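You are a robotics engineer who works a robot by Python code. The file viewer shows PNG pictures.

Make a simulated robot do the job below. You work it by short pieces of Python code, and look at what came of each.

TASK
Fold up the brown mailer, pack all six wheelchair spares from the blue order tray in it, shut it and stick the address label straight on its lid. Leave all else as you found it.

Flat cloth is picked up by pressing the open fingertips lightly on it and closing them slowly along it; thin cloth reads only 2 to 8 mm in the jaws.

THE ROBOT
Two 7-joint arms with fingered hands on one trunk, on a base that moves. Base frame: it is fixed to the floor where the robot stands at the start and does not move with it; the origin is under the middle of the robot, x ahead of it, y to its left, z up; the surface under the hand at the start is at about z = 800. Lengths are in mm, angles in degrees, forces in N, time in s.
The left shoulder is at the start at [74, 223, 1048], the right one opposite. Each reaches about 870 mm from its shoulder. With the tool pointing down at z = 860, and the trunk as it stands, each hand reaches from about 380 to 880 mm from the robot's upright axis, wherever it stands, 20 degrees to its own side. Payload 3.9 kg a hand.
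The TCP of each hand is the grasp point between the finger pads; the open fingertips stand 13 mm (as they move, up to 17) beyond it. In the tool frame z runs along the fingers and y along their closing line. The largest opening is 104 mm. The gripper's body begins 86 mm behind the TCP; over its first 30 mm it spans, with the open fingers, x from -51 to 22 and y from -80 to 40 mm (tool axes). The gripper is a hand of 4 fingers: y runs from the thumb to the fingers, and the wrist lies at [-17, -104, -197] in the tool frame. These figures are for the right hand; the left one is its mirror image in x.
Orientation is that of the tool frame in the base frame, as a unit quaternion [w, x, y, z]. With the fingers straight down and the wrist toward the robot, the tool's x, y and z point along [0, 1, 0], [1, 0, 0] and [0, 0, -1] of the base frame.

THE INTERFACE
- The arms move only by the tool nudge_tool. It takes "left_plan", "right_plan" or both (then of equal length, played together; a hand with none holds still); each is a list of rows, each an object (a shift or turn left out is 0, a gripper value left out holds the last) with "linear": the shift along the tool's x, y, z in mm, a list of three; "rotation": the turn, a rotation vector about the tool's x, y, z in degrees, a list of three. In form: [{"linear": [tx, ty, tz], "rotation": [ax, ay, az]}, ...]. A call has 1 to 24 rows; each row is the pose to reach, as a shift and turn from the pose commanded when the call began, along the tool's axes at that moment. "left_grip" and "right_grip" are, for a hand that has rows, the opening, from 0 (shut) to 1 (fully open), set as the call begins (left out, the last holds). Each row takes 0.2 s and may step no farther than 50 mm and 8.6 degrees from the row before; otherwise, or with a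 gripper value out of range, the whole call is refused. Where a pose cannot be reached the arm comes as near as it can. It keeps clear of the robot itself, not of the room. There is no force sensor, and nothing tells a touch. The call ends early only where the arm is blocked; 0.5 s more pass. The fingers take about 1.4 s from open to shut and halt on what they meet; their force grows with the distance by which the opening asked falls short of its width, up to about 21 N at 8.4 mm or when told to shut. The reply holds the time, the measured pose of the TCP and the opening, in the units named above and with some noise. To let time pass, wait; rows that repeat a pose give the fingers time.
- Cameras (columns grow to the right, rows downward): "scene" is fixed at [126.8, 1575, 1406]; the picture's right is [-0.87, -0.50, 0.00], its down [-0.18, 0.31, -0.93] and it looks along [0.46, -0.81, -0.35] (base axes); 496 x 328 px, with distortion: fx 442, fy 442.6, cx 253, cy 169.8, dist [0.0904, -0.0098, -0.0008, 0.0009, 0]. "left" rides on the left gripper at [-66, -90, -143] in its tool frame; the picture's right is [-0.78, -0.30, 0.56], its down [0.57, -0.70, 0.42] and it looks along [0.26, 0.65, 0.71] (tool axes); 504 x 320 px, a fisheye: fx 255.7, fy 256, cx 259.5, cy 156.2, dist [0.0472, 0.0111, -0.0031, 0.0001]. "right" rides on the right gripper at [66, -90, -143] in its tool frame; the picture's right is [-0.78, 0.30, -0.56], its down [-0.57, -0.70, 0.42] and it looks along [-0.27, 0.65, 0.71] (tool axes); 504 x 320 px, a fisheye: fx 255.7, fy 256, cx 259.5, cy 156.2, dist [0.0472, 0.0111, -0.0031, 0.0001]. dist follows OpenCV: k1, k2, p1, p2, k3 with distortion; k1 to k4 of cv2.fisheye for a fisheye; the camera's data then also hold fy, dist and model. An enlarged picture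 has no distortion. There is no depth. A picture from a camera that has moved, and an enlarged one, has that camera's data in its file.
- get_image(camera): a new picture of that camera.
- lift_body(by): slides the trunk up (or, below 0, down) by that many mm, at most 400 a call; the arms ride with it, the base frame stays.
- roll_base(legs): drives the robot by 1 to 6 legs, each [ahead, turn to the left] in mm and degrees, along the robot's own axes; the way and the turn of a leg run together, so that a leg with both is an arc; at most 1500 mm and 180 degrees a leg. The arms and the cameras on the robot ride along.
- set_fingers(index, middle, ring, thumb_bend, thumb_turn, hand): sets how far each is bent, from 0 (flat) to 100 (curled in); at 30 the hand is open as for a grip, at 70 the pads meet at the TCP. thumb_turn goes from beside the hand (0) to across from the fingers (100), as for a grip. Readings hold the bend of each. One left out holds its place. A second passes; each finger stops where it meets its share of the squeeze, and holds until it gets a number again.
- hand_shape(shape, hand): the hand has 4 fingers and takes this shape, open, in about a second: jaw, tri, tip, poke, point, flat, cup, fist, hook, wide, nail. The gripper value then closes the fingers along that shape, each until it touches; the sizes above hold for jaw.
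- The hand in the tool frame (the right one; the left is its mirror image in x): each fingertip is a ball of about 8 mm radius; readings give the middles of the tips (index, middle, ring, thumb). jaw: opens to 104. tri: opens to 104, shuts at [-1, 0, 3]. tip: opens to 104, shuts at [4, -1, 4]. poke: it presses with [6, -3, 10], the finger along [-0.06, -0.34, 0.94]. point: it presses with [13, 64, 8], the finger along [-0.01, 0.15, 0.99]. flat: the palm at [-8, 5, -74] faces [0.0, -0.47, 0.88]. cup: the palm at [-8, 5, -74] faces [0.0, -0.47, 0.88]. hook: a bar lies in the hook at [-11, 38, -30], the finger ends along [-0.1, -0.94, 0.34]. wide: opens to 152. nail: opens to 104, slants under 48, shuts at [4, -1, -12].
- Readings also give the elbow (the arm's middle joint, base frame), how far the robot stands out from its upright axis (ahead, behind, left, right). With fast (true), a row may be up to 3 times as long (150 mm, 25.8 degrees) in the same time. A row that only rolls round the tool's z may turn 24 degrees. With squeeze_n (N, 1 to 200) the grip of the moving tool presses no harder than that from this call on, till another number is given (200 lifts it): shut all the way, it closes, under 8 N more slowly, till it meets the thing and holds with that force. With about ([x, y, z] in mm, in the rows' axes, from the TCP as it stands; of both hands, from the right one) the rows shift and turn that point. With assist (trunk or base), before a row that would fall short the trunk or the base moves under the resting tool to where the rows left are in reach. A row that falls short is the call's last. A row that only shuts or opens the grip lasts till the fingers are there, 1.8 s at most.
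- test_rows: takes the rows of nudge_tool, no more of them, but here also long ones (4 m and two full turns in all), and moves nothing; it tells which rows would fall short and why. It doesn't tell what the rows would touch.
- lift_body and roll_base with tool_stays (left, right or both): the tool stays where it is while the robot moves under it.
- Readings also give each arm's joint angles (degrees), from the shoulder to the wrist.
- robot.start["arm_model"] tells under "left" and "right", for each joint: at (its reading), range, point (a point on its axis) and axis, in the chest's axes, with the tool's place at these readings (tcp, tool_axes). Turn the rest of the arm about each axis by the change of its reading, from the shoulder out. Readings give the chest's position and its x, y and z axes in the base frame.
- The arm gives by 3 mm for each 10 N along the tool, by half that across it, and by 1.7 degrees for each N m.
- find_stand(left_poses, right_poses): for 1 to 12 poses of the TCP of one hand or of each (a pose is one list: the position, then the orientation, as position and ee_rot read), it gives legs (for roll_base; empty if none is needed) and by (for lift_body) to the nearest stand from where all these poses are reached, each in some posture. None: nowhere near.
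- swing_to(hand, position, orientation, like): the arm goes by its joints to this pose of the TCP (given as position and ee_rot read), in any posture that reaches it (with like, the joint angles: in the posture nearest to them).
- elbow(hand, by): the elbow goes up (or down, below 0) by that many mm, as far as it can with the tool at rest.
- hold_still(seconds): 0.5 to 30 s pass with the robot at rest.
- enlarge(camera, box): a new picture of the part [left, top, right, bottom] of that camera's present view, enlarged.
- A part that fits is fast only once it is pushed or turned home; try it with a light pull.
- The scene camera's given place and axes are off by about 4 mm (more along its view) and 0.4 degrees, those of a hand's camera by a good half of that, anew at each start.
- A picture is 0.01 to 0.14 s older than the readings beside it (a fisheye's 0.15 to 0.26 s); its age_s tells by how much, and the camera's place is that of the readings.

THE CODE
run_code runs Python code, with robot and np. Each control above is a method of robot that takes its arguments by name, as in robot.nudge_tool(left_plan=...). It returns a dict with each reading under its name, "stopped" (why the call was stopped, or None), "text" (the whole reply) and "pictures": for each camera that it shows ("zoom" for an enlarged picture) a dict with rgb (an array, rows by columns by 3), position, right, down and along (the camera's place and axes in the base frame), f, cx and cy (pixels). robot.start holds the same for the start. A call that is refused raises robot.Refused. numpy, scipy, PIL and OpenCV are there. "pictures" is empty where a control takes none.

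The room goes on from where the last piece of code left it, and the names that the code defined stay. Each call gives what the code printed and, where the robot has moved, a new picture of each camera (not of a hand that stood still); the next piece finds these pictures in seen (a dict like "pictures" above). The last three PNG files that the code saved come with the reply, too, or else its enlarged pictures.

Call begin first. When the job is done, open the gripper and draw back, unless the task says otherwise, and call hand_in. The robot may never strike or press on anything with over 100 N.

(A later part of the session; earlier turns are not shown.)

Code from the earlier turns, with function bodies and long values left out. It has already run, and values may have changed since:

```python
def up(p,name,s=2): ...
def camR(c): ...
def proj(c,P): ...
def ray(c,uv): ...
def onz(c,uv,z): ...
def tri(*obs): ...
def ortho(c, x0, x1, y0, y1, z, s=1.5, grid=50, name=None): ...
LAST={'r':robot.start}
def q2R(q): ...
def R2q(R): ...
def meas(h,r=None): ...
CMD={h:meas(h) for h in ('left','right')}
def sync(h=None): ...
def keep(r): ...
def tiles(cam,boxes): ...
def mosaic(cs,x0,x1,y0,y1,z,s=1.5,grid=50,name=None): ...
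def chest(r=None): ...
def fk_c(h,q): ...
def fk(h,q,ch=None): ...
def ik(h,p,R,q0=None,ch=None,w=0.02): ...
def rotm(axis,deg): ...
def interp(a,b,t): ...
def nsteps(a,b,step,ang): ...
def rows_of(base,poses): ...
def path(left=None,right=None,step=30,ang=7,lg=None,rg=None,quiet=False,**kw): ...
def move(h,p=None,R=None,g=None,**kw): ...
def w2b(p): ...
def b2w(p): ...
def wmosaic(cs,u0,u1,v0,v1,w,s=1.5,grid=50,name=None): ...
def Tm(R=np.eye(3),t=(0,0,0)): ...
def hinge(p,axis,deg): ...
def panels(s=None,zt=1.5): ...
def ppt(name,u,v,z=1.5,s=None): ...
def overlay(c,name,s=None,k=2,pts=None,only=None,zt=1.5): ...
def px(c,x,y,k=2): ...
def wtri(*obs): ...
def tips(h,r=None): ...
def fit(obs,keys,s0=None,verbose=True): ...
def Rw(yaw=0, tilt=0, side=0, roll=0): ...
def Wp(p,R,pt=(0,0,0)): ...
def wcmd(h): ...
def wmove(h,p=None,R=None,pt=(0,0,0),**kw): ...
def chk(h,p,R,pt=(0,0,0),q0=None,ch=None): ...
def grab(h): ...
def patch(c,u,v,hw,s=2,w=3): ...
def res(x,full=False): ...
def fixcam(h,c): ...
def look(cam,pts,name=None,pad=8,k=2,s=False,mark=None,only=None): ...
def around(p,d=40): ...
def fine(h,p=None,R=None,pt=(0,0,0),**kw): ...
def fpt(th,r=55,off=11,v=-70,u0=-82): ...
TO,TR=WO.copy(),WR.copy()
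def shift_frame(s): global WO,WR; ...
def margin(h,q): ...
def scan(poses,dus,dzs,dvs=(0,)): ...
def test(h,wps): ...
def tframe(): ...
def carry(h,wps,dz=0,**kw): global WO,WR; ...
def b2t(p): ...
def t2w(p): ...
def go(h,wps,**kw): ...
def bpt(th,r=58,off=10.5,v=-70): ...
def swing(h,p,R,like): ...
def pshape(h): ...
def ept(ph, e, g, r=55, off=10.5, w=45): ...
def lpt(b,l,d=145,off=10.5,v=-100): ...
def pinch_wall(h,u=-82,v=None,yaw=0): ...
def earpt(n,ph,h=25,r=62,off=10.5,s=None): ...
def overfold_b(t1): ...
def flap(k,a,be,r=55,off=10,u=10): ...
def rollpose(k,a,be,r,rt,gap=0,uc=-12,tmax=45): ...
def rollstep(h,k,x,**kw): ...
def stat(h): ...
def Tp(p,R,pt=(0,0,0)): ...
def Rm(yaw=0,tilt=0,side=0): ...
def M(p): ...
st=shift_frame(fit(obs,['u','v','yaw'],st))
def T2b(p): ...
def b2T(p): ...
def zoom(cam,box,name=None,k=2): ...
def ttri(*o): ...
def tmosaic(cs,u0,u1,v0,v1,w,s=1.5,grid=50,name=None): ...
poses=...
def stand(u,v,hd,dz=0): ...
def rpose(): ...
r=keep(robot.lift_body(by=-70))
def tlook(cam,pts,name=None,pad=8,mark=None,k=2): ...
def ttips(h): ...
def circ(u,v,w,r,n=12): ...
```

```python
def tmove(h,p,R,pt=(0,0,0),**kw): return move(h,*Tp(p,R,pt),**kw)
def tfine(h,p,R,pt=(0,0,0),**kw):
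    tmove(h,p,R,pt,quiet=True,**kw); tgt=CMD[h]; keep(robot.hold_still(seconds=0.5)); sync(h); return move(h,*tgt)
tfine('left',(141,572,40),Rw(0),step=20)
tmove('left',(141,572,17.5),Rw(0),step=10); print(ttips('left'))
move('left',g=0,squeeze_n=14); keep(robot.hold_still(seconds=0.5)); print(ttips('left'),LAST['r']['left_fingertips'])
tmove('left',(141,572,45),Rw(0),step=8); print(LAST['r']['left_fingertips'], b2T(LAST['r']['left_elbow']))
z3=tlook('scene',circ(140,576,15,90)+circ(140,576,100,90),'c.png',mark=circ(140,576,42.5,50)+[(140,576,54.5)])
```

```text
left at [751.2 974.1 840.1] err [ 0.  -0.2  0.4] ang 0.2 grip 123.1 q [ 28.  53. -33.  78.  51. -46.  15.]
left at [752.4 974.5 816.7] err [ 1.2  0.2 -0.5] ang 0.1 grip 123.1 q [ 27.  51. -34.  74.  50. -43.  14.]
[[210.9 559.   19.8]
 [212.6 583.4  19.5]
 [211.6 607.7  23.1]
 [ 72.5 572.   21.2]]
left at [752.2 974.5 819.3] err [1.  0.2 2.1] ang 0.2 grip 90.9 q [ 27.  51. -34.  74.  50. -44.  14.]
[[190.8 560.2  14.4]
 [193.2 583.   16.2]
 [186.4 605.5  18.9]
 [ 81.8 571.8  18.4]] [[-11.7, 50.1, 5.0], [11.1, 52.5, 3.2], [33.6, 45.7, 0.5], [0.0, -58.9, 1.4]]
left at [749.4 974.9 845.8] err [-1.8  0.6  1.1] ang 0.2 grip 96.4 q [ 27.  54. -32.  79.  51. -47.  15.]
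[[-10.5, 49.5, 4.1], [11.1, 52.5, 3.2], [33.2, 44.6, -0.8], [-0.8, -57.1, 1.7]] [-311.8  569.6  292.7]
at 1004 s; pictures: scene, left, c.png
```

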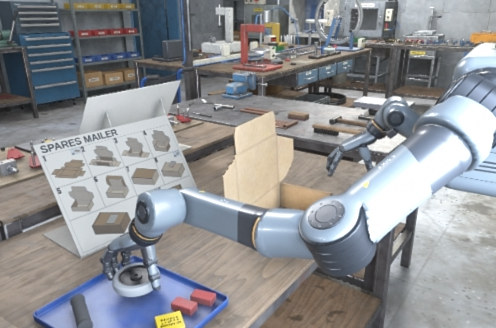

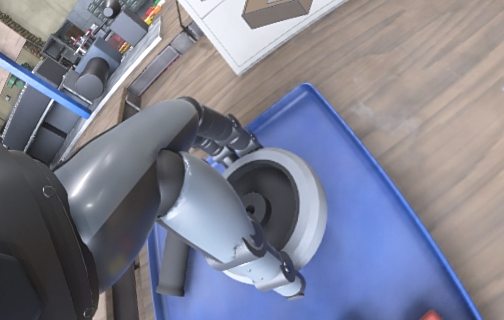

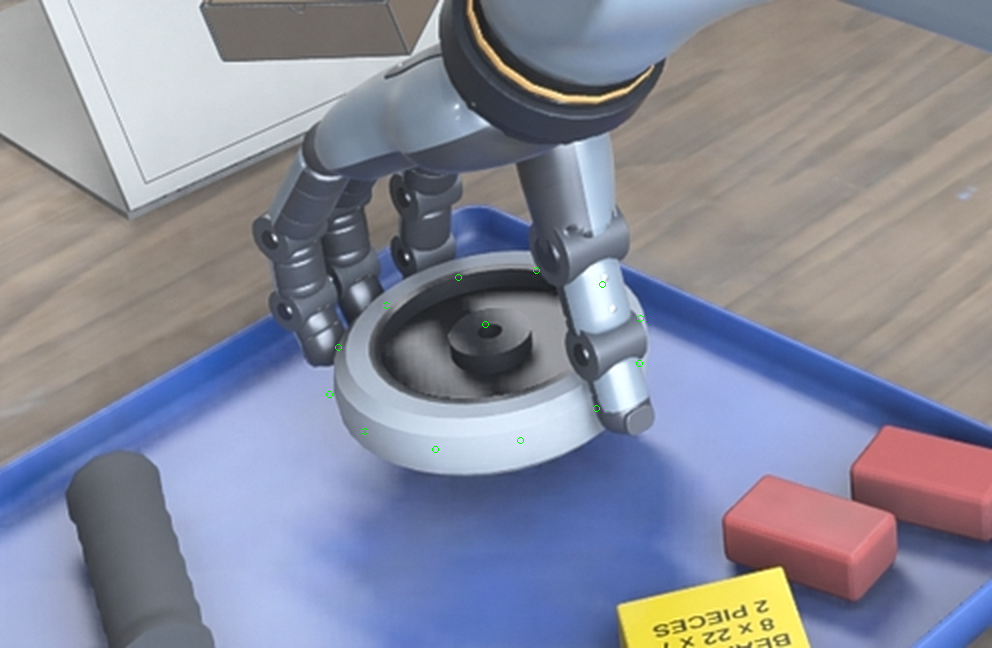

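```python
go('left',[Tp((135,572,125),Rw(0)),Tp((10,470,130),Rw(-15)),Wp((-25,220,130),Rw(-50)),Wp((-20,60,130),Rw(-85)),Wp((5,38,120),Rw(-85))],step=20,ang=5)
print(LAST['r']['left_fingertips'], b2w(LAST['r']['left_elbow']))
B9=[(a,b,c) for a in(-90,90) for b in(-135,135) for c in(0,200)]
zr=look('right',B9,'a.png',s=st,pad=10)
zs=look('scene',B9,'b.png',s=st,pad=10)
```

```text
left at [598.9 581.  921.6] err [ 0.7 -1.3  1.9] ang 0.4 grip 91.6 q [ 43.  41. -49. 108.  75. -65. -25.]
[[-10.8, 49.1, 4.6], [10.8, 51.1, 3.8], [33.2, 44.1, -0.4], [-1.5, -58.8, 1.8]] [-221.4  406.1  291.7]
at 1017 s; pictures: scene, left, a.png, b.png
```

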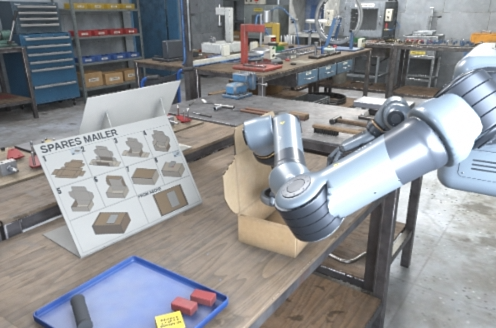

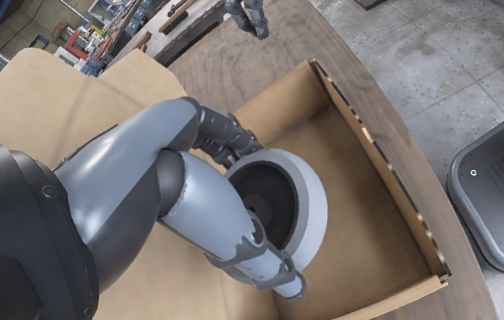

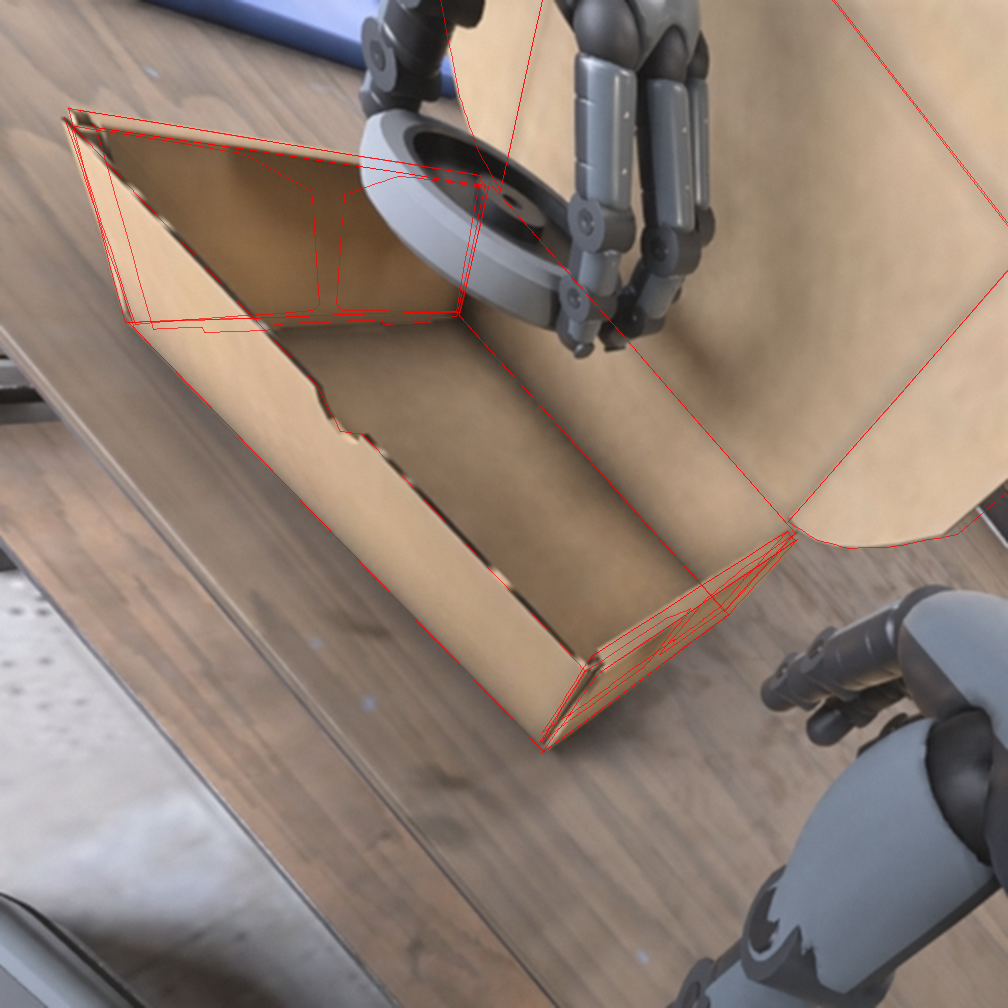

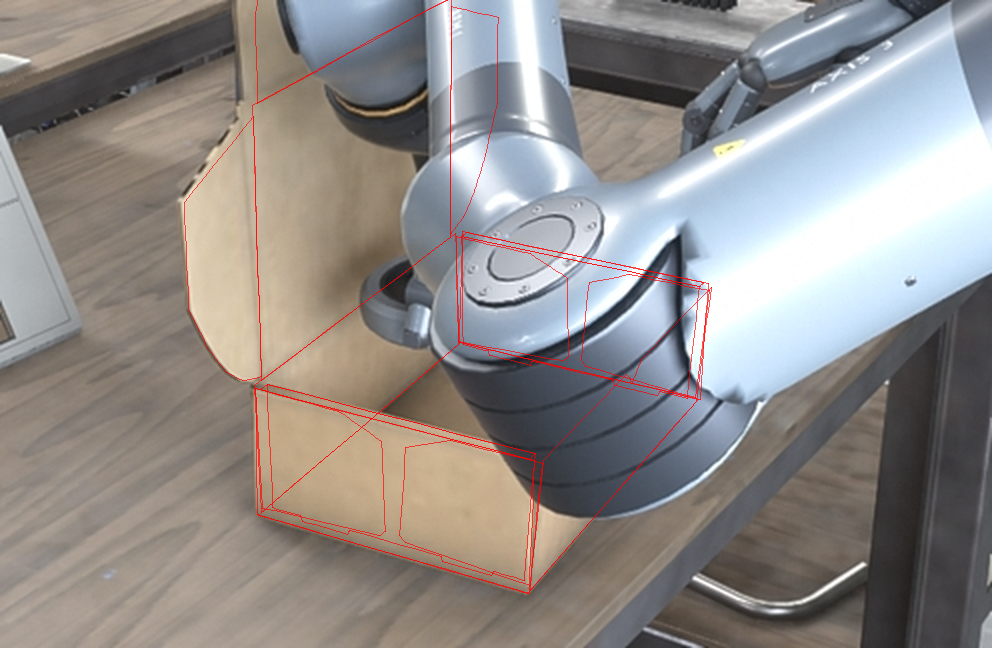

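```python
go('left',[Wp((14,38,70),Rw(-85)),Wp((17,38,35),Rw(-85))],step=15)
wmove('left',(17,38,20),Rw(-85),step=6); print(tips('left'))
zl=look('left',[(a,b,c) for a in(-85,85) for b in(-130,130) for c in(0,80)],'a.png',s=False,pad=5)
move('left',g=0.74,squeeze_n=200); keep(robot.hold_still(seconds=0.5)); print(tips('left'))
go('left',[Wp((17,38,50),Rw(-85)),Wp((5,38,125),Rw(-85))],step=15)
zl=look('left',[(a,b,c) for a in(-85,85) for b in(-130,130) for c in(0,80)],'b.png',s=st,pad=5,mark=circ(22,41,15,50)+[(22,41,27)])
```

```text
left at [613.8 583.4 835.8] err [3.6 1.1 1.1] ang 0.4 grip 91.6 q [ 40.  36. -54.  97.  72. -58. -33.]
left at [611.5 582.8 821.4] err [1.3 0.5 1.7] ang 0.3 grip 91.5 q [ 39.  35. -54.  95.  72. -57. -34.]
[[ 12.  -11.4  17.2]
 [ 33.7 -11.4  18. ]
 [ 55.4  -2.5  22.1]
 [ 12.   96.7  19.3]]
left at [612.  582.3 822.3] err [ 1.8 -0.   2.6] ang 0.5 grip 111.5 q [ 39.  35. -54.  95.  72. -57. -34.]
[[ 11.5 -25.8  21.6]
 [ 35.5 -24.4  21.1]
 [ 59.5 -22.4  25.1]
 [ 12.3 102.3  24. ]]
left at [599.5 583.  926.4] err [1.3 0.7 1.7] ang 0.5 grip 110.7 q [ 43.  42. -49. 109.  75. -65. -24.]
at 1030 s; pictures: scene, left, a.png, b.png
```

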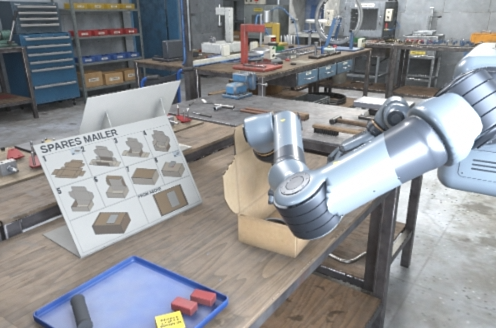

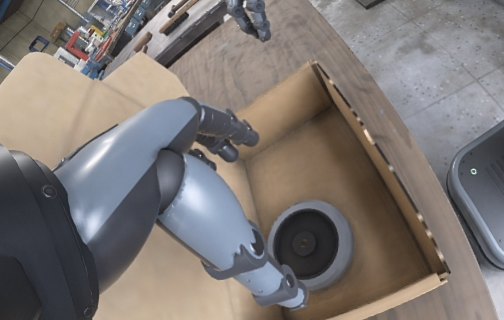

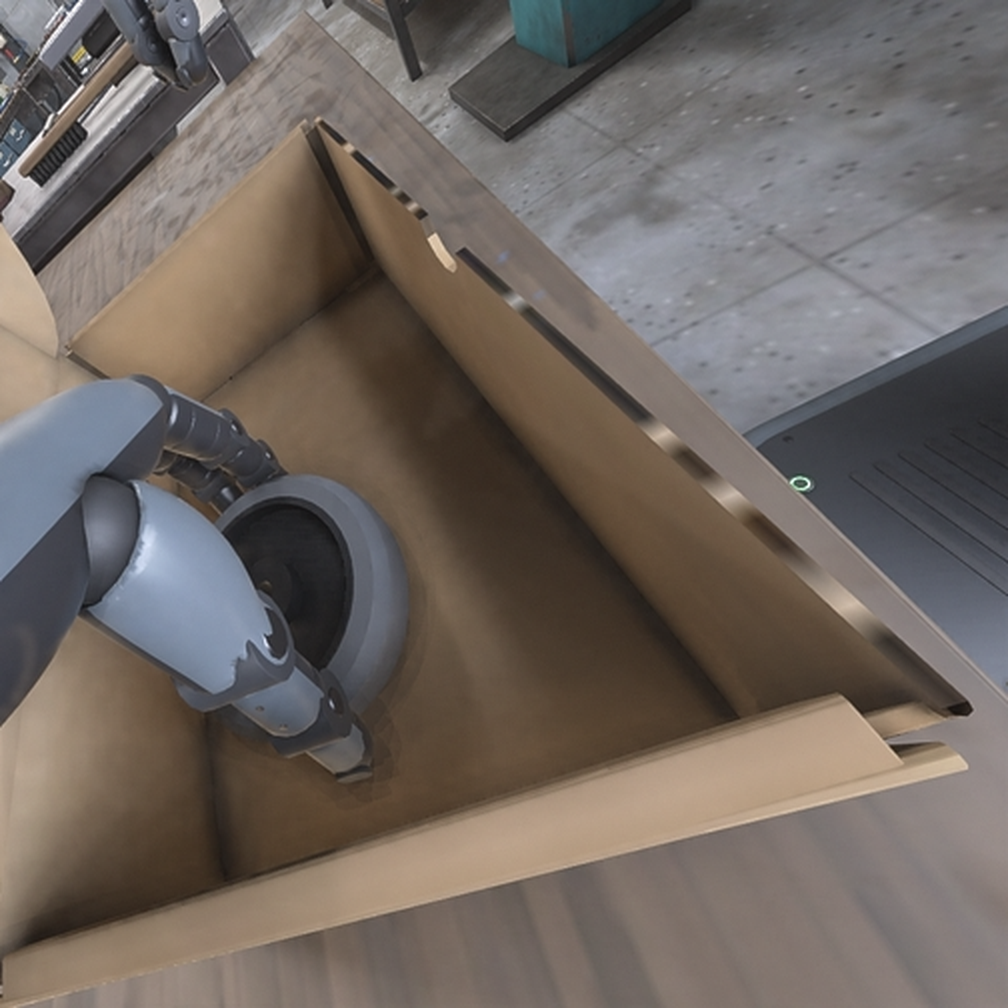

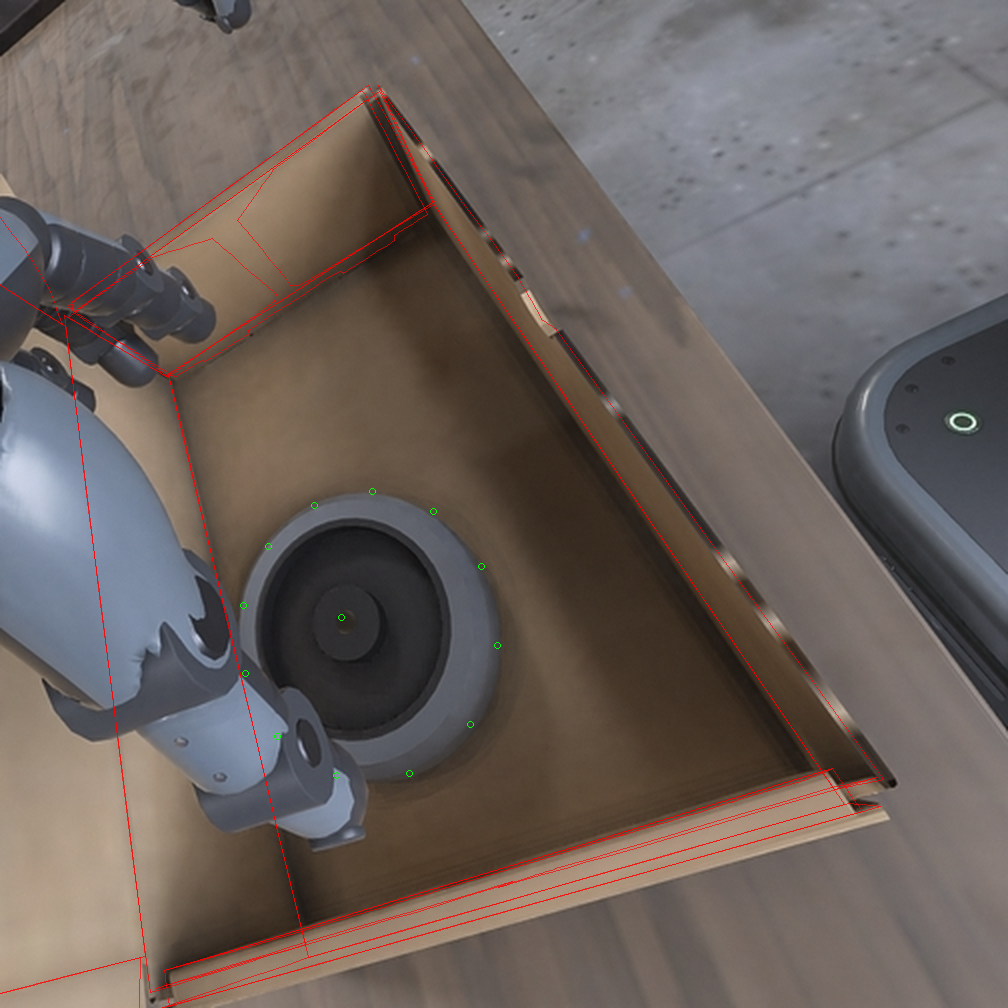

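```python
keep(robot.hand_shape(shape='jaw',hand='left'))
go('left',[Wp((-20,60,135),Rw(-85)),Wp((-25,220,135),Rw(-50)),Tp((0,480,130),Rw(0)),Tp((90,680,110),Rw(45))],step=45,ang=8,lg=0.38)
G1=[(-38,715,17),(50,694,17)]; G2=[(128,713,17),(212,672,17)]
def cylm(A,B,r=13):
    A,B=np.array(A,float),np.array(B,float); d=(B-A)/np.linalg.norm(B-A); n=np.cross([0,0,1],d)
    return [P+r*(np.cos(a)*n+np.sin(a)*np.array([0,0,1.])) for P in (A,B) for a in np.arange(8)*np.pi/4]
za=tlook('left',cylm(*G2,30),'a.png',mark=cylm(*G2))
zb=tlook('left',cylm(*G1,30),'b.png',mark=cylm(*G1))
zc=tlook('scene',cylm(*G2,30),'c.png',mark=cylm(*G2))
```

```text
left at [ 711.1 1088.9  912.5] err [0.3 2.2 2.8] ang 0.2 grip 39.1 q [ 21.  59. -23.  86.  31. -67.  61.]
at 1042 s; pictures: scene, left, a.png, b.png, c.png
```

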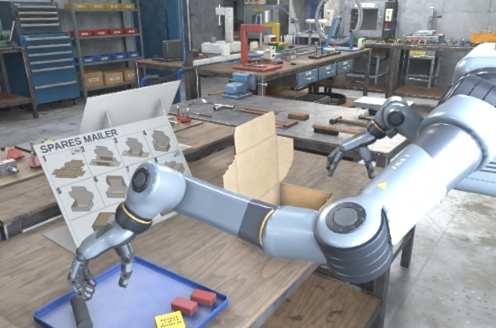

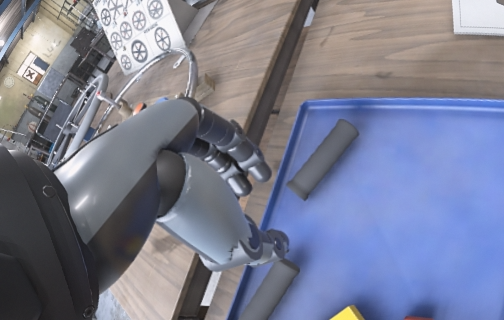

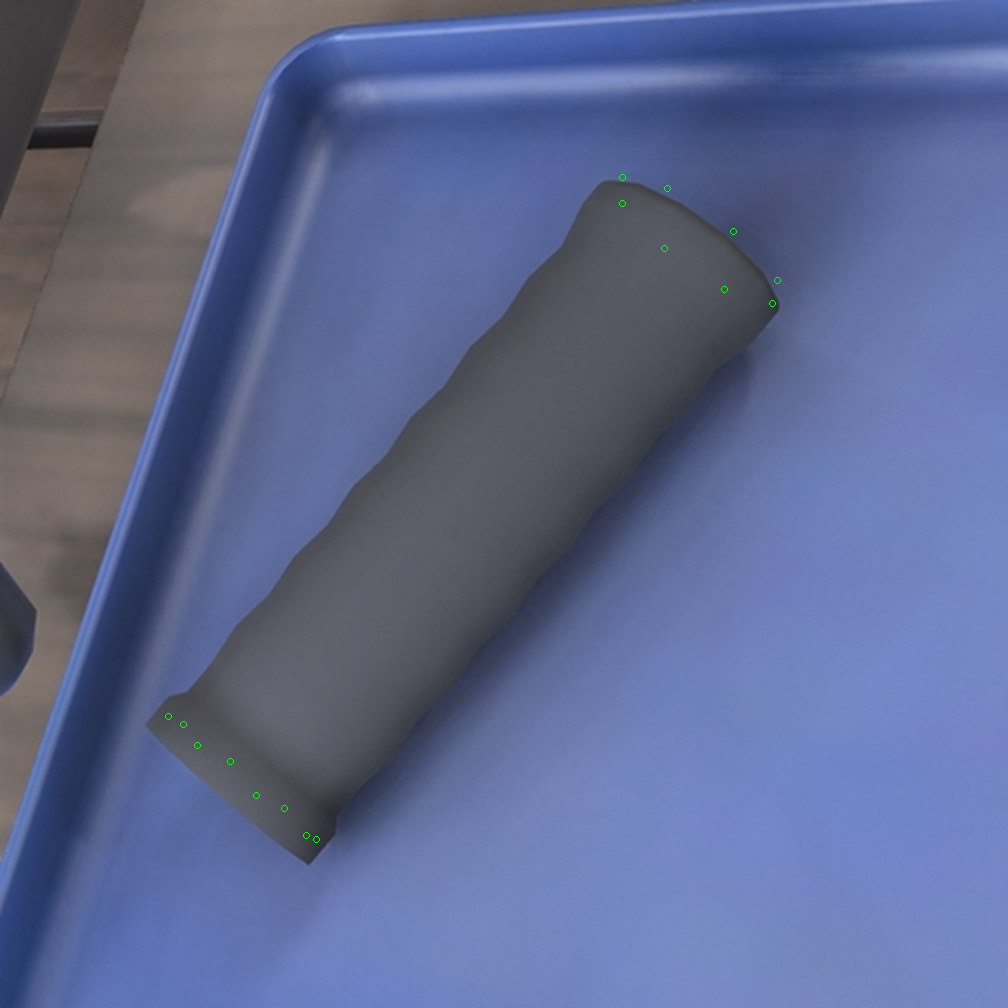

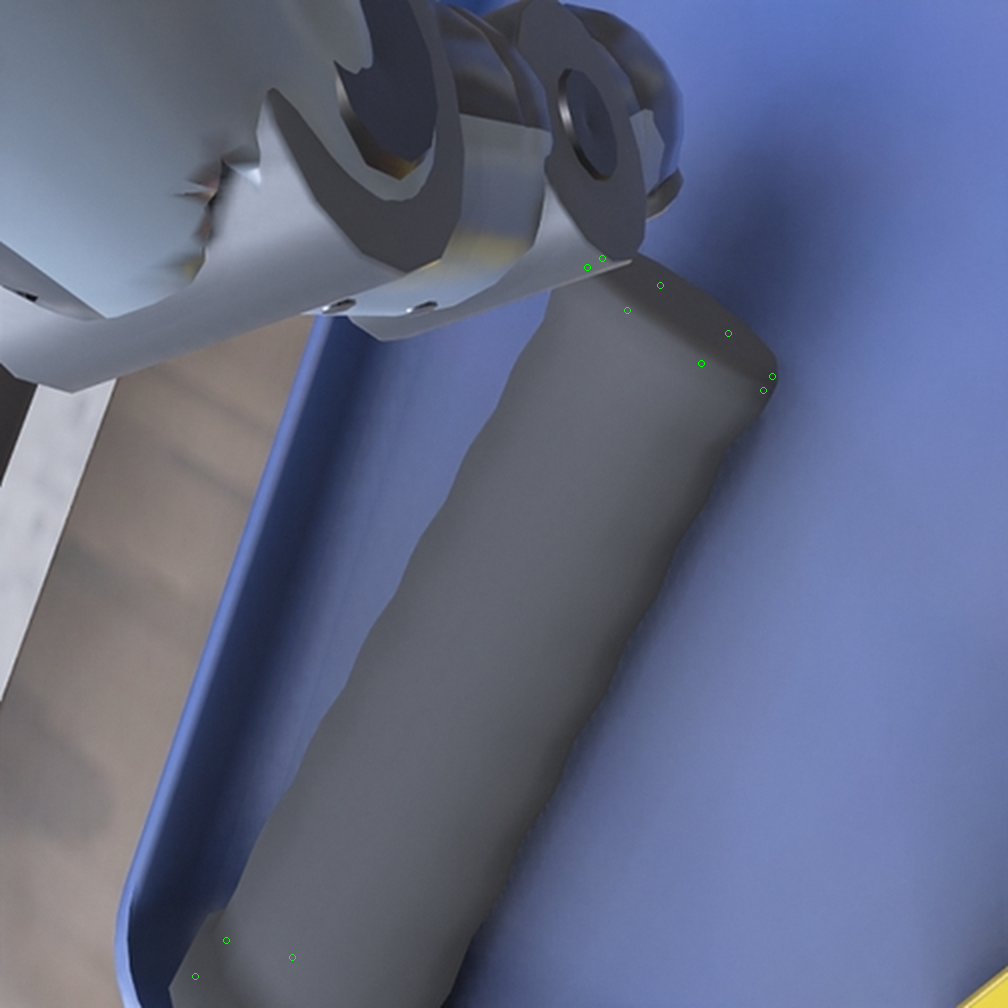

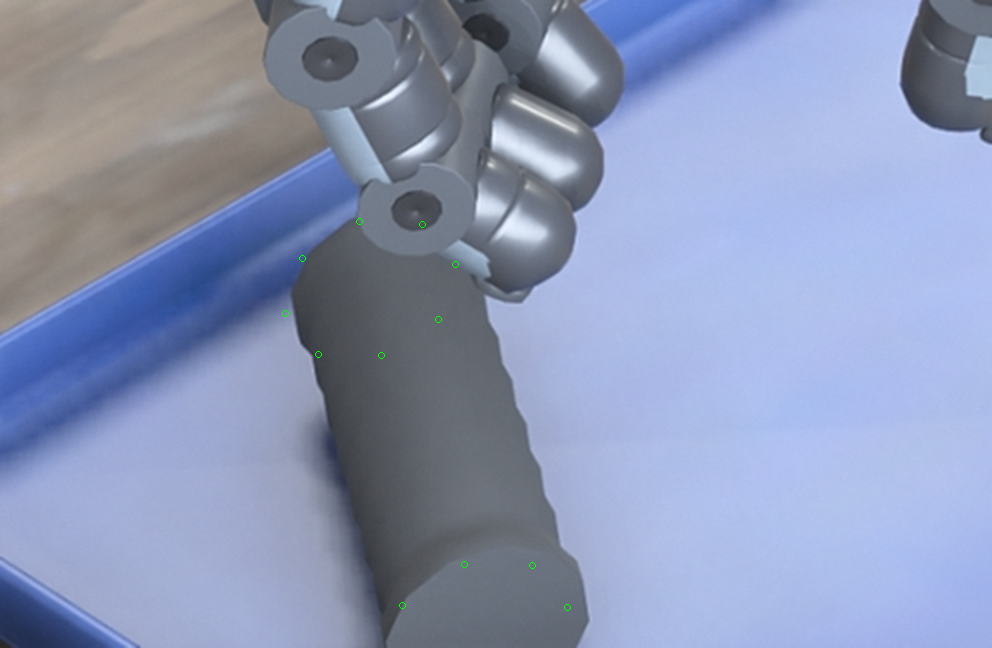

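```python
R2=Rw(63.6)
go('left',[Tp((175.5,688,70),R2)],step=30)
tfine('left',(175.5,688,42),R2,step=15); print(ttips('left'))
tmove('left',(175.5,688,18),R2,step=8); print(ttips('left'))
move('left',g=0,squeeze_n=10); keep(robot.hold_still(seconds=0.5)); print(ttips('left'),LAST['r']['left_fingertips'])
tmove('left',(175.5,688,55),R2,step=10); print(LAST['r']['left_fingertips'])
zc=tlook('scene',cylm(*G2,30)+[(175,688,100)],'c.png')
```

```text
left at [ 797.3 1087.   870.9] err [0.7 0.5 1.2] ang 0.1 grip 39.1 q [ 46.  40. -35.  44.  22. -64.  72.]
left at [ 794.9 1085.9  840.8] err [-1.7 -0.6 -0.9] ang 0.1 grip 39.1 q [ 46.  38. -36.  39.  21. -60.  72.]
[[193.5 707.2  36.6]
 [176.8 717.9  37. ]
 [157.5 726.2  40.4]
 [160.9 661.1  38.3]]
left at [ 795.  1086.9  817.3] err [-1.6  0.4 -0.4] ang 0.2 grip 39.1 q [ 48.  34. -38.  30.  21. -55.  72.]
[[193.5 708.2  13.1]
 [176.8 718.9  13.4]
 [157.5 727.2  16.8]
 [160.9 662.1  14.8]]
left at [ 794.7 1086.7  817.1] err [-1.9  0.2 -0.6] ang 0.1 grip 23.9 q [ 48.  34. -38.  30.  21. -55.  73.]
[[188.9 700.4  13.5]
 [171.8 709.2  12.6]
 [154.1 717.8  17.2]
 [164.1 668.   14.3]] [[-8.4, 18.1, 3.9], [10.9, 18.3, 4.8], [30.6, 18.2, 0.2], [-0.6, -22.0, 3.1]]
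left at [ 795.6 1088.6  854.9] err [-1.   2.1  0.2] ang 0.3 grip 22.9 q [ 46.  38. -34.  41.  21. -62.  71.]
[[-8.4, 18.1, 3.9], [10.9, 18.3, 4.8], [30.6, 18.2, 0.2], [-0.6, -22.0, 3.1]]
at 1055 s; pictures: scene, left, c.png
```

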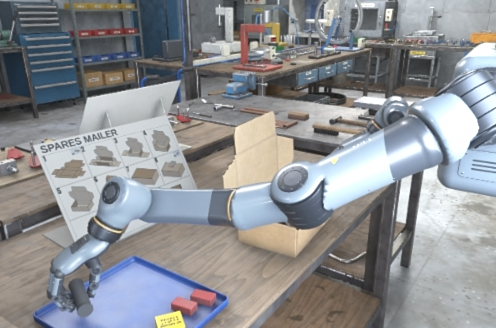

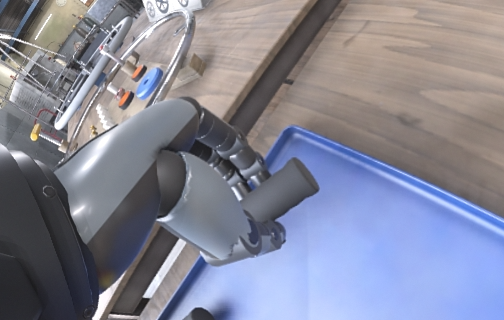

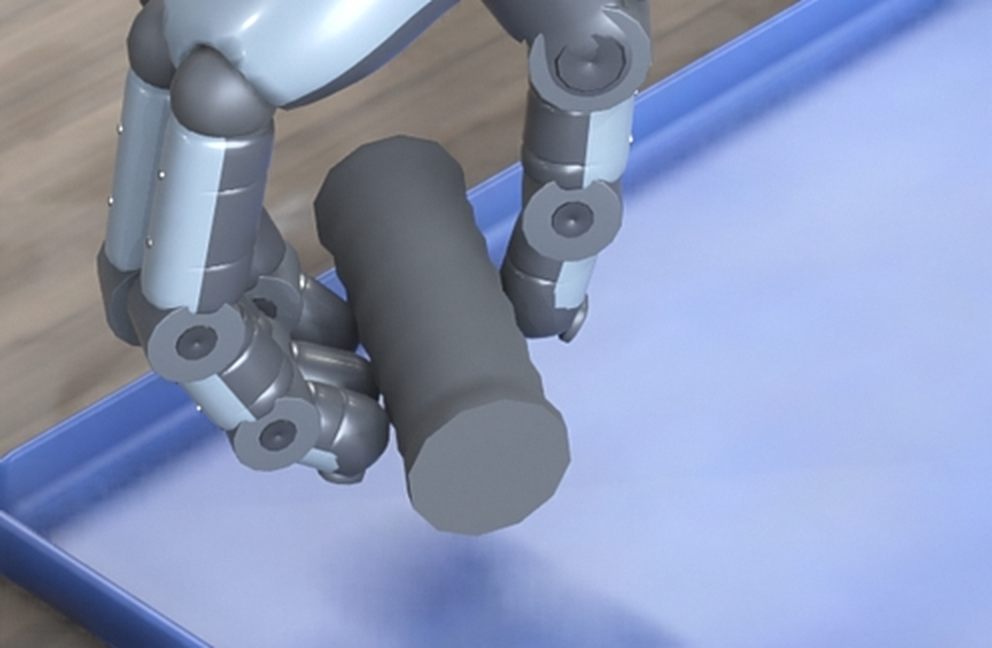

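```python
go('left',[Tp((160,670,125),R2),Tp((0,470,130),Rw(25)),Wp((-25,200,130),Rw(0)),Wp((-15,-62,125),Rw(0)),Wp((5,-63,80),Rw(0))],step=30,ang=6)
print(LAST['r']['left_fingertips'], b2w(LAST['r']['left_elbow']),b2w(meas('right')[0]))
BI=[(a,b,c) for a in(-85,85) for b in(-130,130) for c in(0,80)]
zr=look('right',BI,'a.png',s=st,pad=10)
zl=look('left',BI,'b.png',s=st,pad=10)
```

```text
left at [596.9 480.  880.6] err [-1.3 -1.3  0.9] ang 0.2 grip 22.6 q [ 39.  12. -66.  96.   4. -89.  77.]
[[-8.4, 18.1, 3.9], [11.1, 16.6, 3.1], [31.0, 16.8, 0.2], [-0.6, -22.0, 3.1]] [-231.8  269.5  223.8] [-108.2 -207.2  119. ]
at 1067 s; pictures: scene, left, a.png, b.png
```

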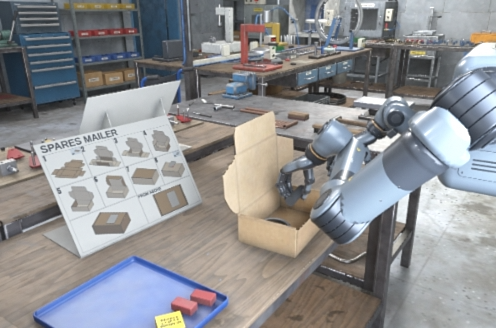

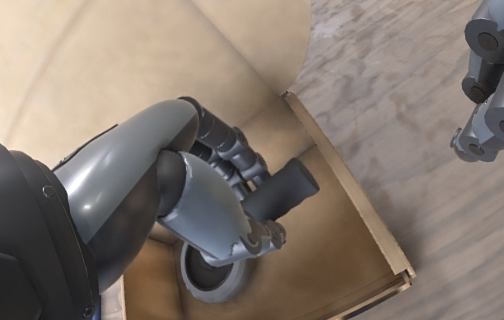

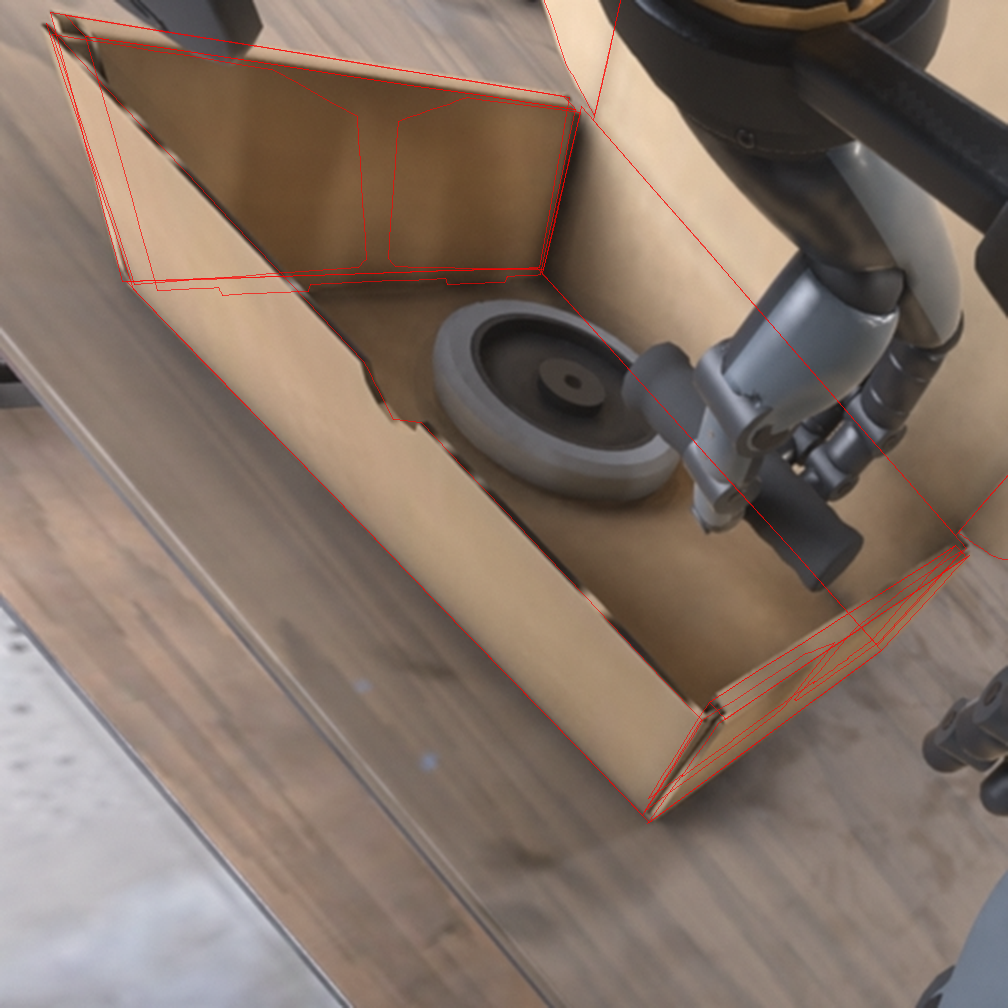

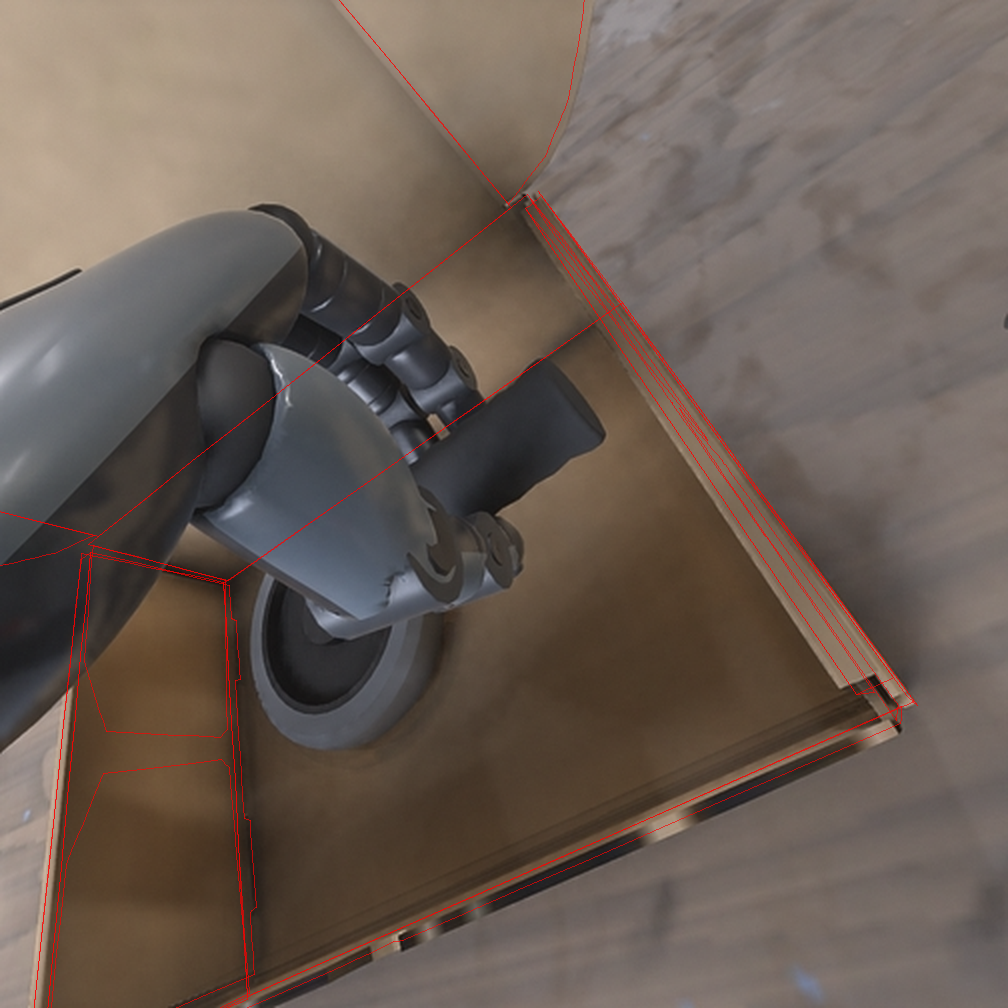

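```python
go('left',[Wp((16,-64,40),Rw(0))],step=15)
fine('left',(18,-64,26),Rw(0),step=8)
wmove('left',(18,-64,18),Rw(0),step=5); print(tips('left'))
move('left',g=0.34,squeeze_n=200); keep(robot.hold_still(seconds=0.5))
go('left',[Wp((17,-64,50),Rw(0)),Wp((-10,-50,125),Rw(0))],step=15)
zr=look('right',BI,'a.png',s=False,pad=10,mark=cylm((16,-105,17),(16,-9,17)))
go('left',[Wp((-25,200,130),Rw(0)),Tp((-20,480,130),Rw(25)),Tp((0,690,100),Rw(65))],step=45,ang=8,lg=0.33)
zb=tlook('left',cylm(*G1,45),'b.png',mark=cylm(*G1))
print(b2T(LAST['r']['left_elbow']))
```

```text
left at [606.7 480.6 840.2] err [-2.5  0.3  0.5] ang 0.1 grip 22.6 q [ 38.  12. -68.  90.   3. -83.  78.]
left at [612.5 481.8 825.7] err [1.3 1.5 0. ] ang 0.1 grip 22.6 q [ 38.  12. -69.  87.   3. -80.  79.]
left at [612.8 480.1 817.3] err [ 1.6 -0.2 -0.4] ang 0.1 grip 22.6 q [ 38.  11. -69.  86.   3. -79.  80.]
[[ 37.7 -72.7  13.7]
 [ 36.2 -53.2  14.5]
 [ 36.4 -33.2  17.3]
 [ -2.4 -64.8  14.5]]
left at [612.7 480.1 817.5] err [ 1.5 -0.2 -0.2] ang 0.1 grip 34.3 q [ 38.  11. -69.  86.   3. -79.  80.]
left at [584.7 495.6 923.2] err [ 1.5  1.3 -1.5] ang 0.1 grip 34.6 q [ 39.  14. -63. 105.   5. -96.  75.]
left at [ 619.9 1103.9  900.8] err [-2.2 -1.4  1.1] ang 0.1 grip 33.6 q [  4.  60. -13. 100.  23. -80.  81.]
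[-408.3  596.5  293.6]
at 1086 s; pictures: scene, left, a.png, b.png
```

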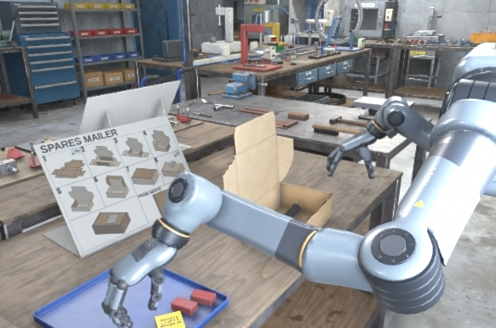

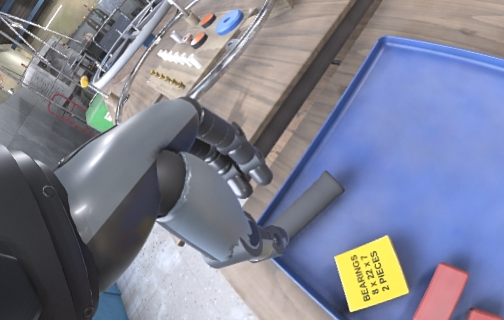

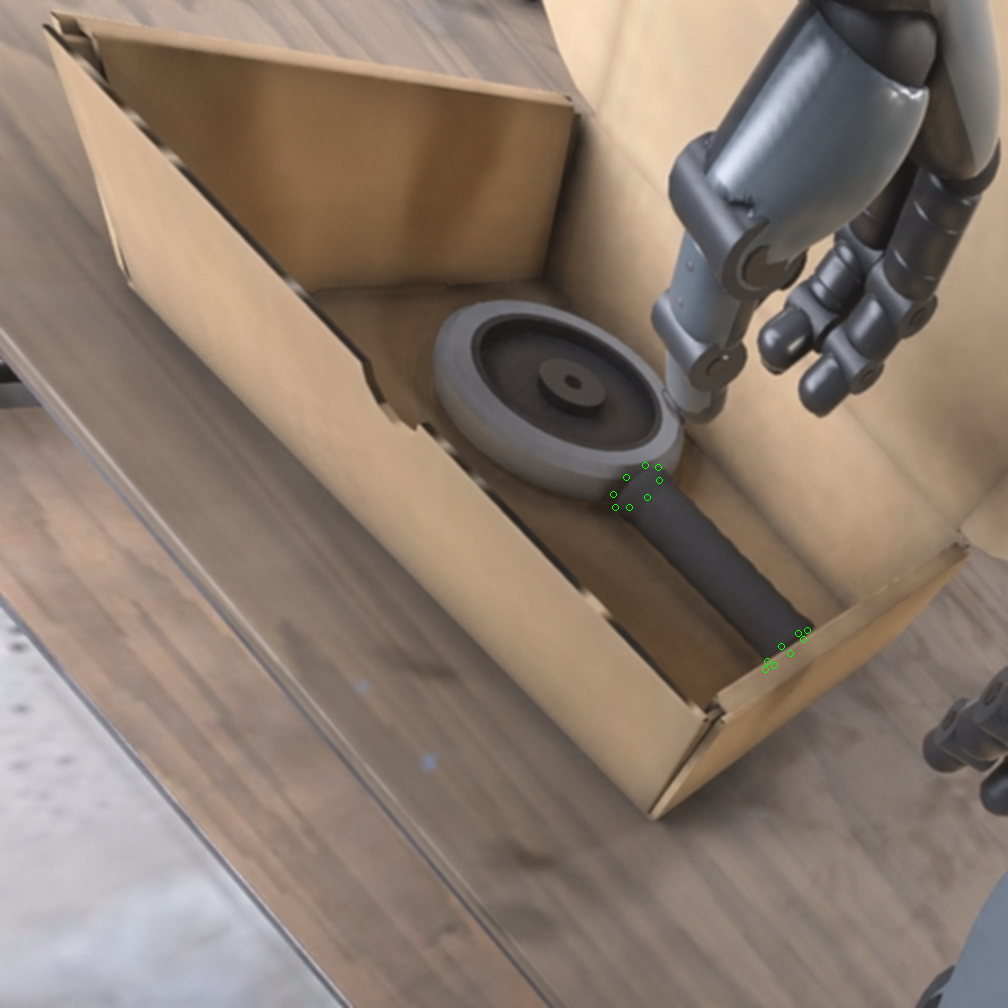

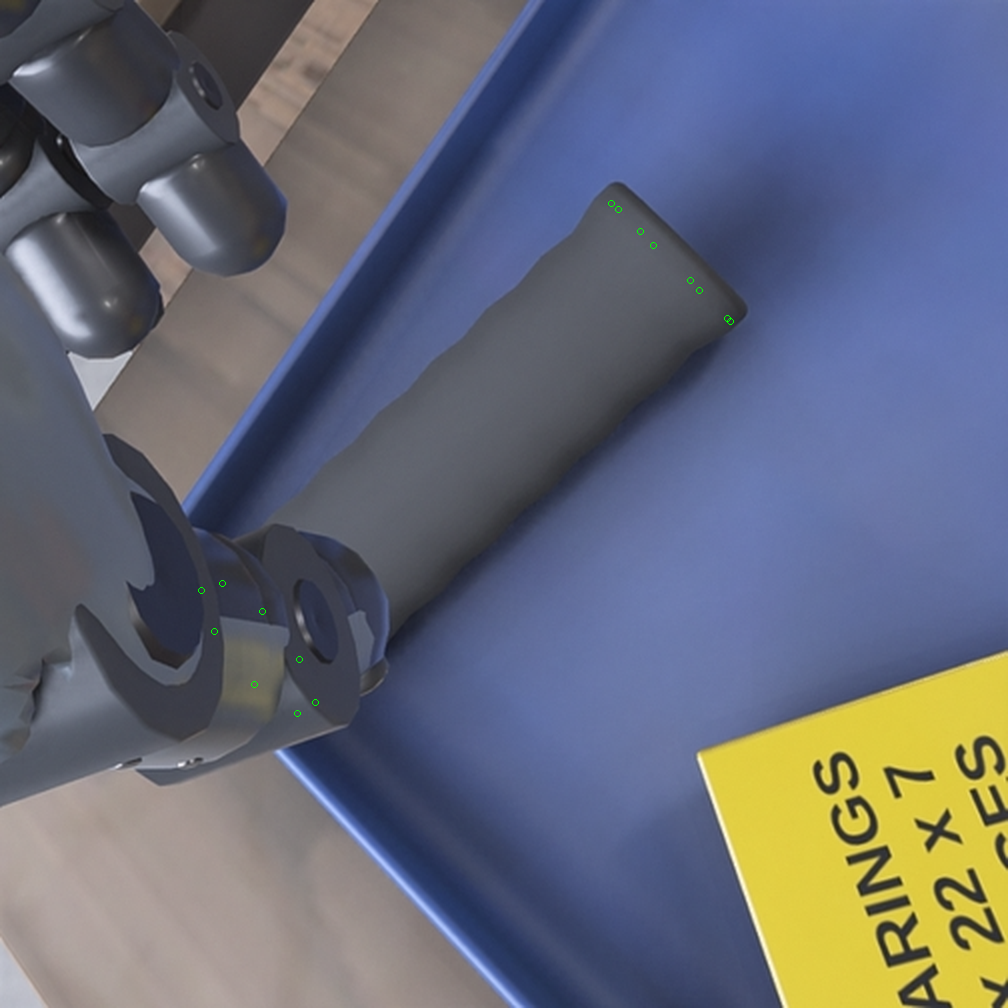

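```python
r=keep(robot.hand_shape(shape='tri',hand='left')); print(r['left_fingertips'],r['left_bend'])
for g in (0.6,0.33):
    move('left',g=g,quiet=True); r=keep(robot.hold_still(seconds=0.5)); print(g,r['left_fingertips'],r['left_grip_width'],r['left_bend'])
P=b2T(meas('left')[0]); zc=tlook('scene',circ(*P,70)+circ(P[0],P[1],P[2]+100,70),'c.png')
```

```text
[[-12.2, 55.1, 4.1], [10.2, 59.6, 4.1], [30.1, -6.8, -50.0], [0.2, -59.4, 2.3]] [33.0, 30.0, 93.0, 30.0, 98.0]
0.6 [[-9.9, 38.0, 4.8], [11.2, 38.8, 3.7], [30.2, -7.5, -54.4], [0.3, -40.3, 3.1]] 62.3 [46.0, 46.0, 95.0, 46.0, 100.0]
0.33 [[-8.1, 24.9, 4.1], [11.1, 24.6, 3.8], [29.9, -7.2, -54.2], [-1.0, -27.0, 2.4]] 35.3 [57.0, 57.0, 95.0, 56.0, 100.0]
at 1095 s; pictures: scene, c.png
```

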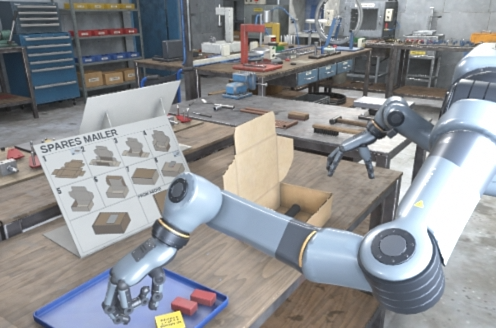

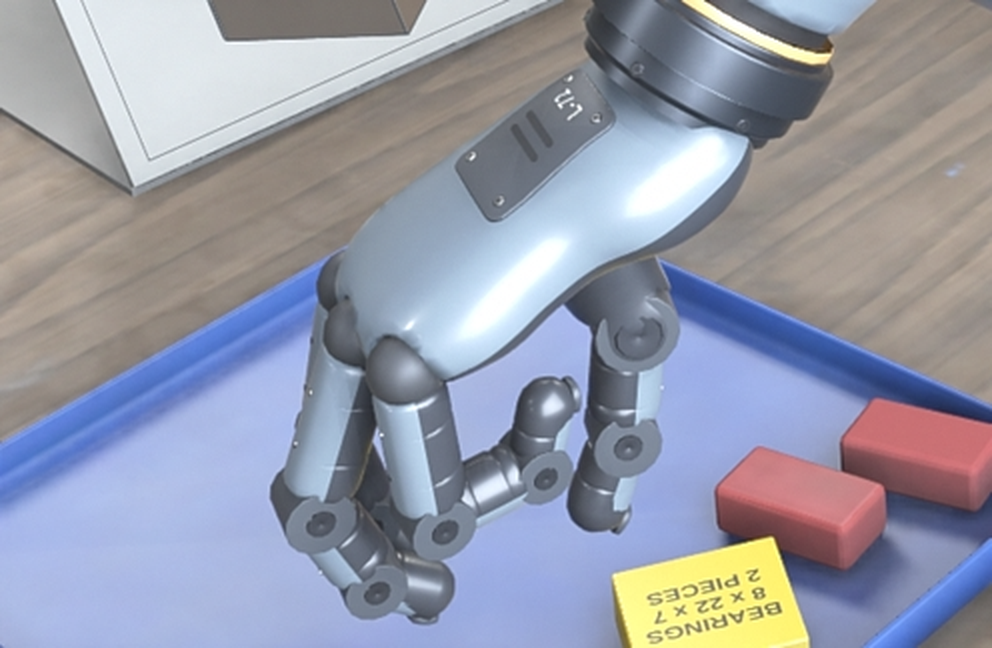

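```python
R1=Rw(76.7,7)
go('left',[Tp((16.3,700,70),R1)],step=30,lg=0.31)
tfine('left',(16.3,700,45),R1,step=15); print(ttips('left'))
tmove('left',(16.3,700,19),R1,step=6); print(ttips('left'))
move('left',g=0,squeeze_n=10); keep(robot.hold_still(seconds=0.5)); print(ttips('left'),LAST['r']['left_fingertips'])
tmove('left',(20,697,60),R1,step=10); print(LAST['r']['left_fingertips'])
zb=zoom('left',(190,120,350,280),'b.png')
zc=tlook('scene',circ(16,700,50,70)+circ(16,700,130,70),'c.png')
```

```text
left at [ 639.1 1112.6  868.6] err [-0.2 -1.1 -1.1] ang 0.4 grip 33.8 q [ 11.  54. -22.  90.  11. -83.  94.]
left at [ 639.5 1115.6  846. ] err [0.2 1.9 1.3] ang 0.4 grip 32.9 q [ 11.  53. -24.  87.   9. -81.  95.]
[[ 30.4 723.9  45.2]
 [ 10.5 728.7  44.9]
 [-16.  695.   99.2]
 [ 10.1 678.   41.9]]
left at [ 639.3 1116.5  820.4] err [-0.   2.8  1.7] ang 0.4 grip 33.5 q [ 12.  51. -25.  83.   7. -77.  96.]
[[ 30.1 724.7  19.6]
 [ 10.2 729.6  19.3]
 [-16.3 695.9  73.6]
 [  9.8 678.8  16.3]]
left at [ 640.9 1116.2  819.9] err [1.6 2.5 1.2] ang 0.4 grip 25.8 q [ 12.  51. -25.  83.   7. -77.  96.]
[[ 30.7 720.5  19.4]
 [ 12.1 725.4  19.7]
 [-15.2 695.1  81.1]
 [ 13.3 683.5  16. ]] [[-8.8, 20.1, 3.2], [10.4, 20.7, 3.0], [30.3, -6.8, -62.4], [-0.2, -20.0, 1.4]]
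left at [ 644.5 1112.2  860. ] err [1.8 1.9 0.3] ang 0.4 grip 24.9 q [ 12.  53. -23.  88.  10. -82.  94.]
[[-8.8, 20.1, 3.2], [10.4, 20.7, 3.0], [30.4, -3.8, -65.3], [-0.2, -20.0, 1.4]]
at 1108 s; pictures: scene, left, b.png, c.png
```

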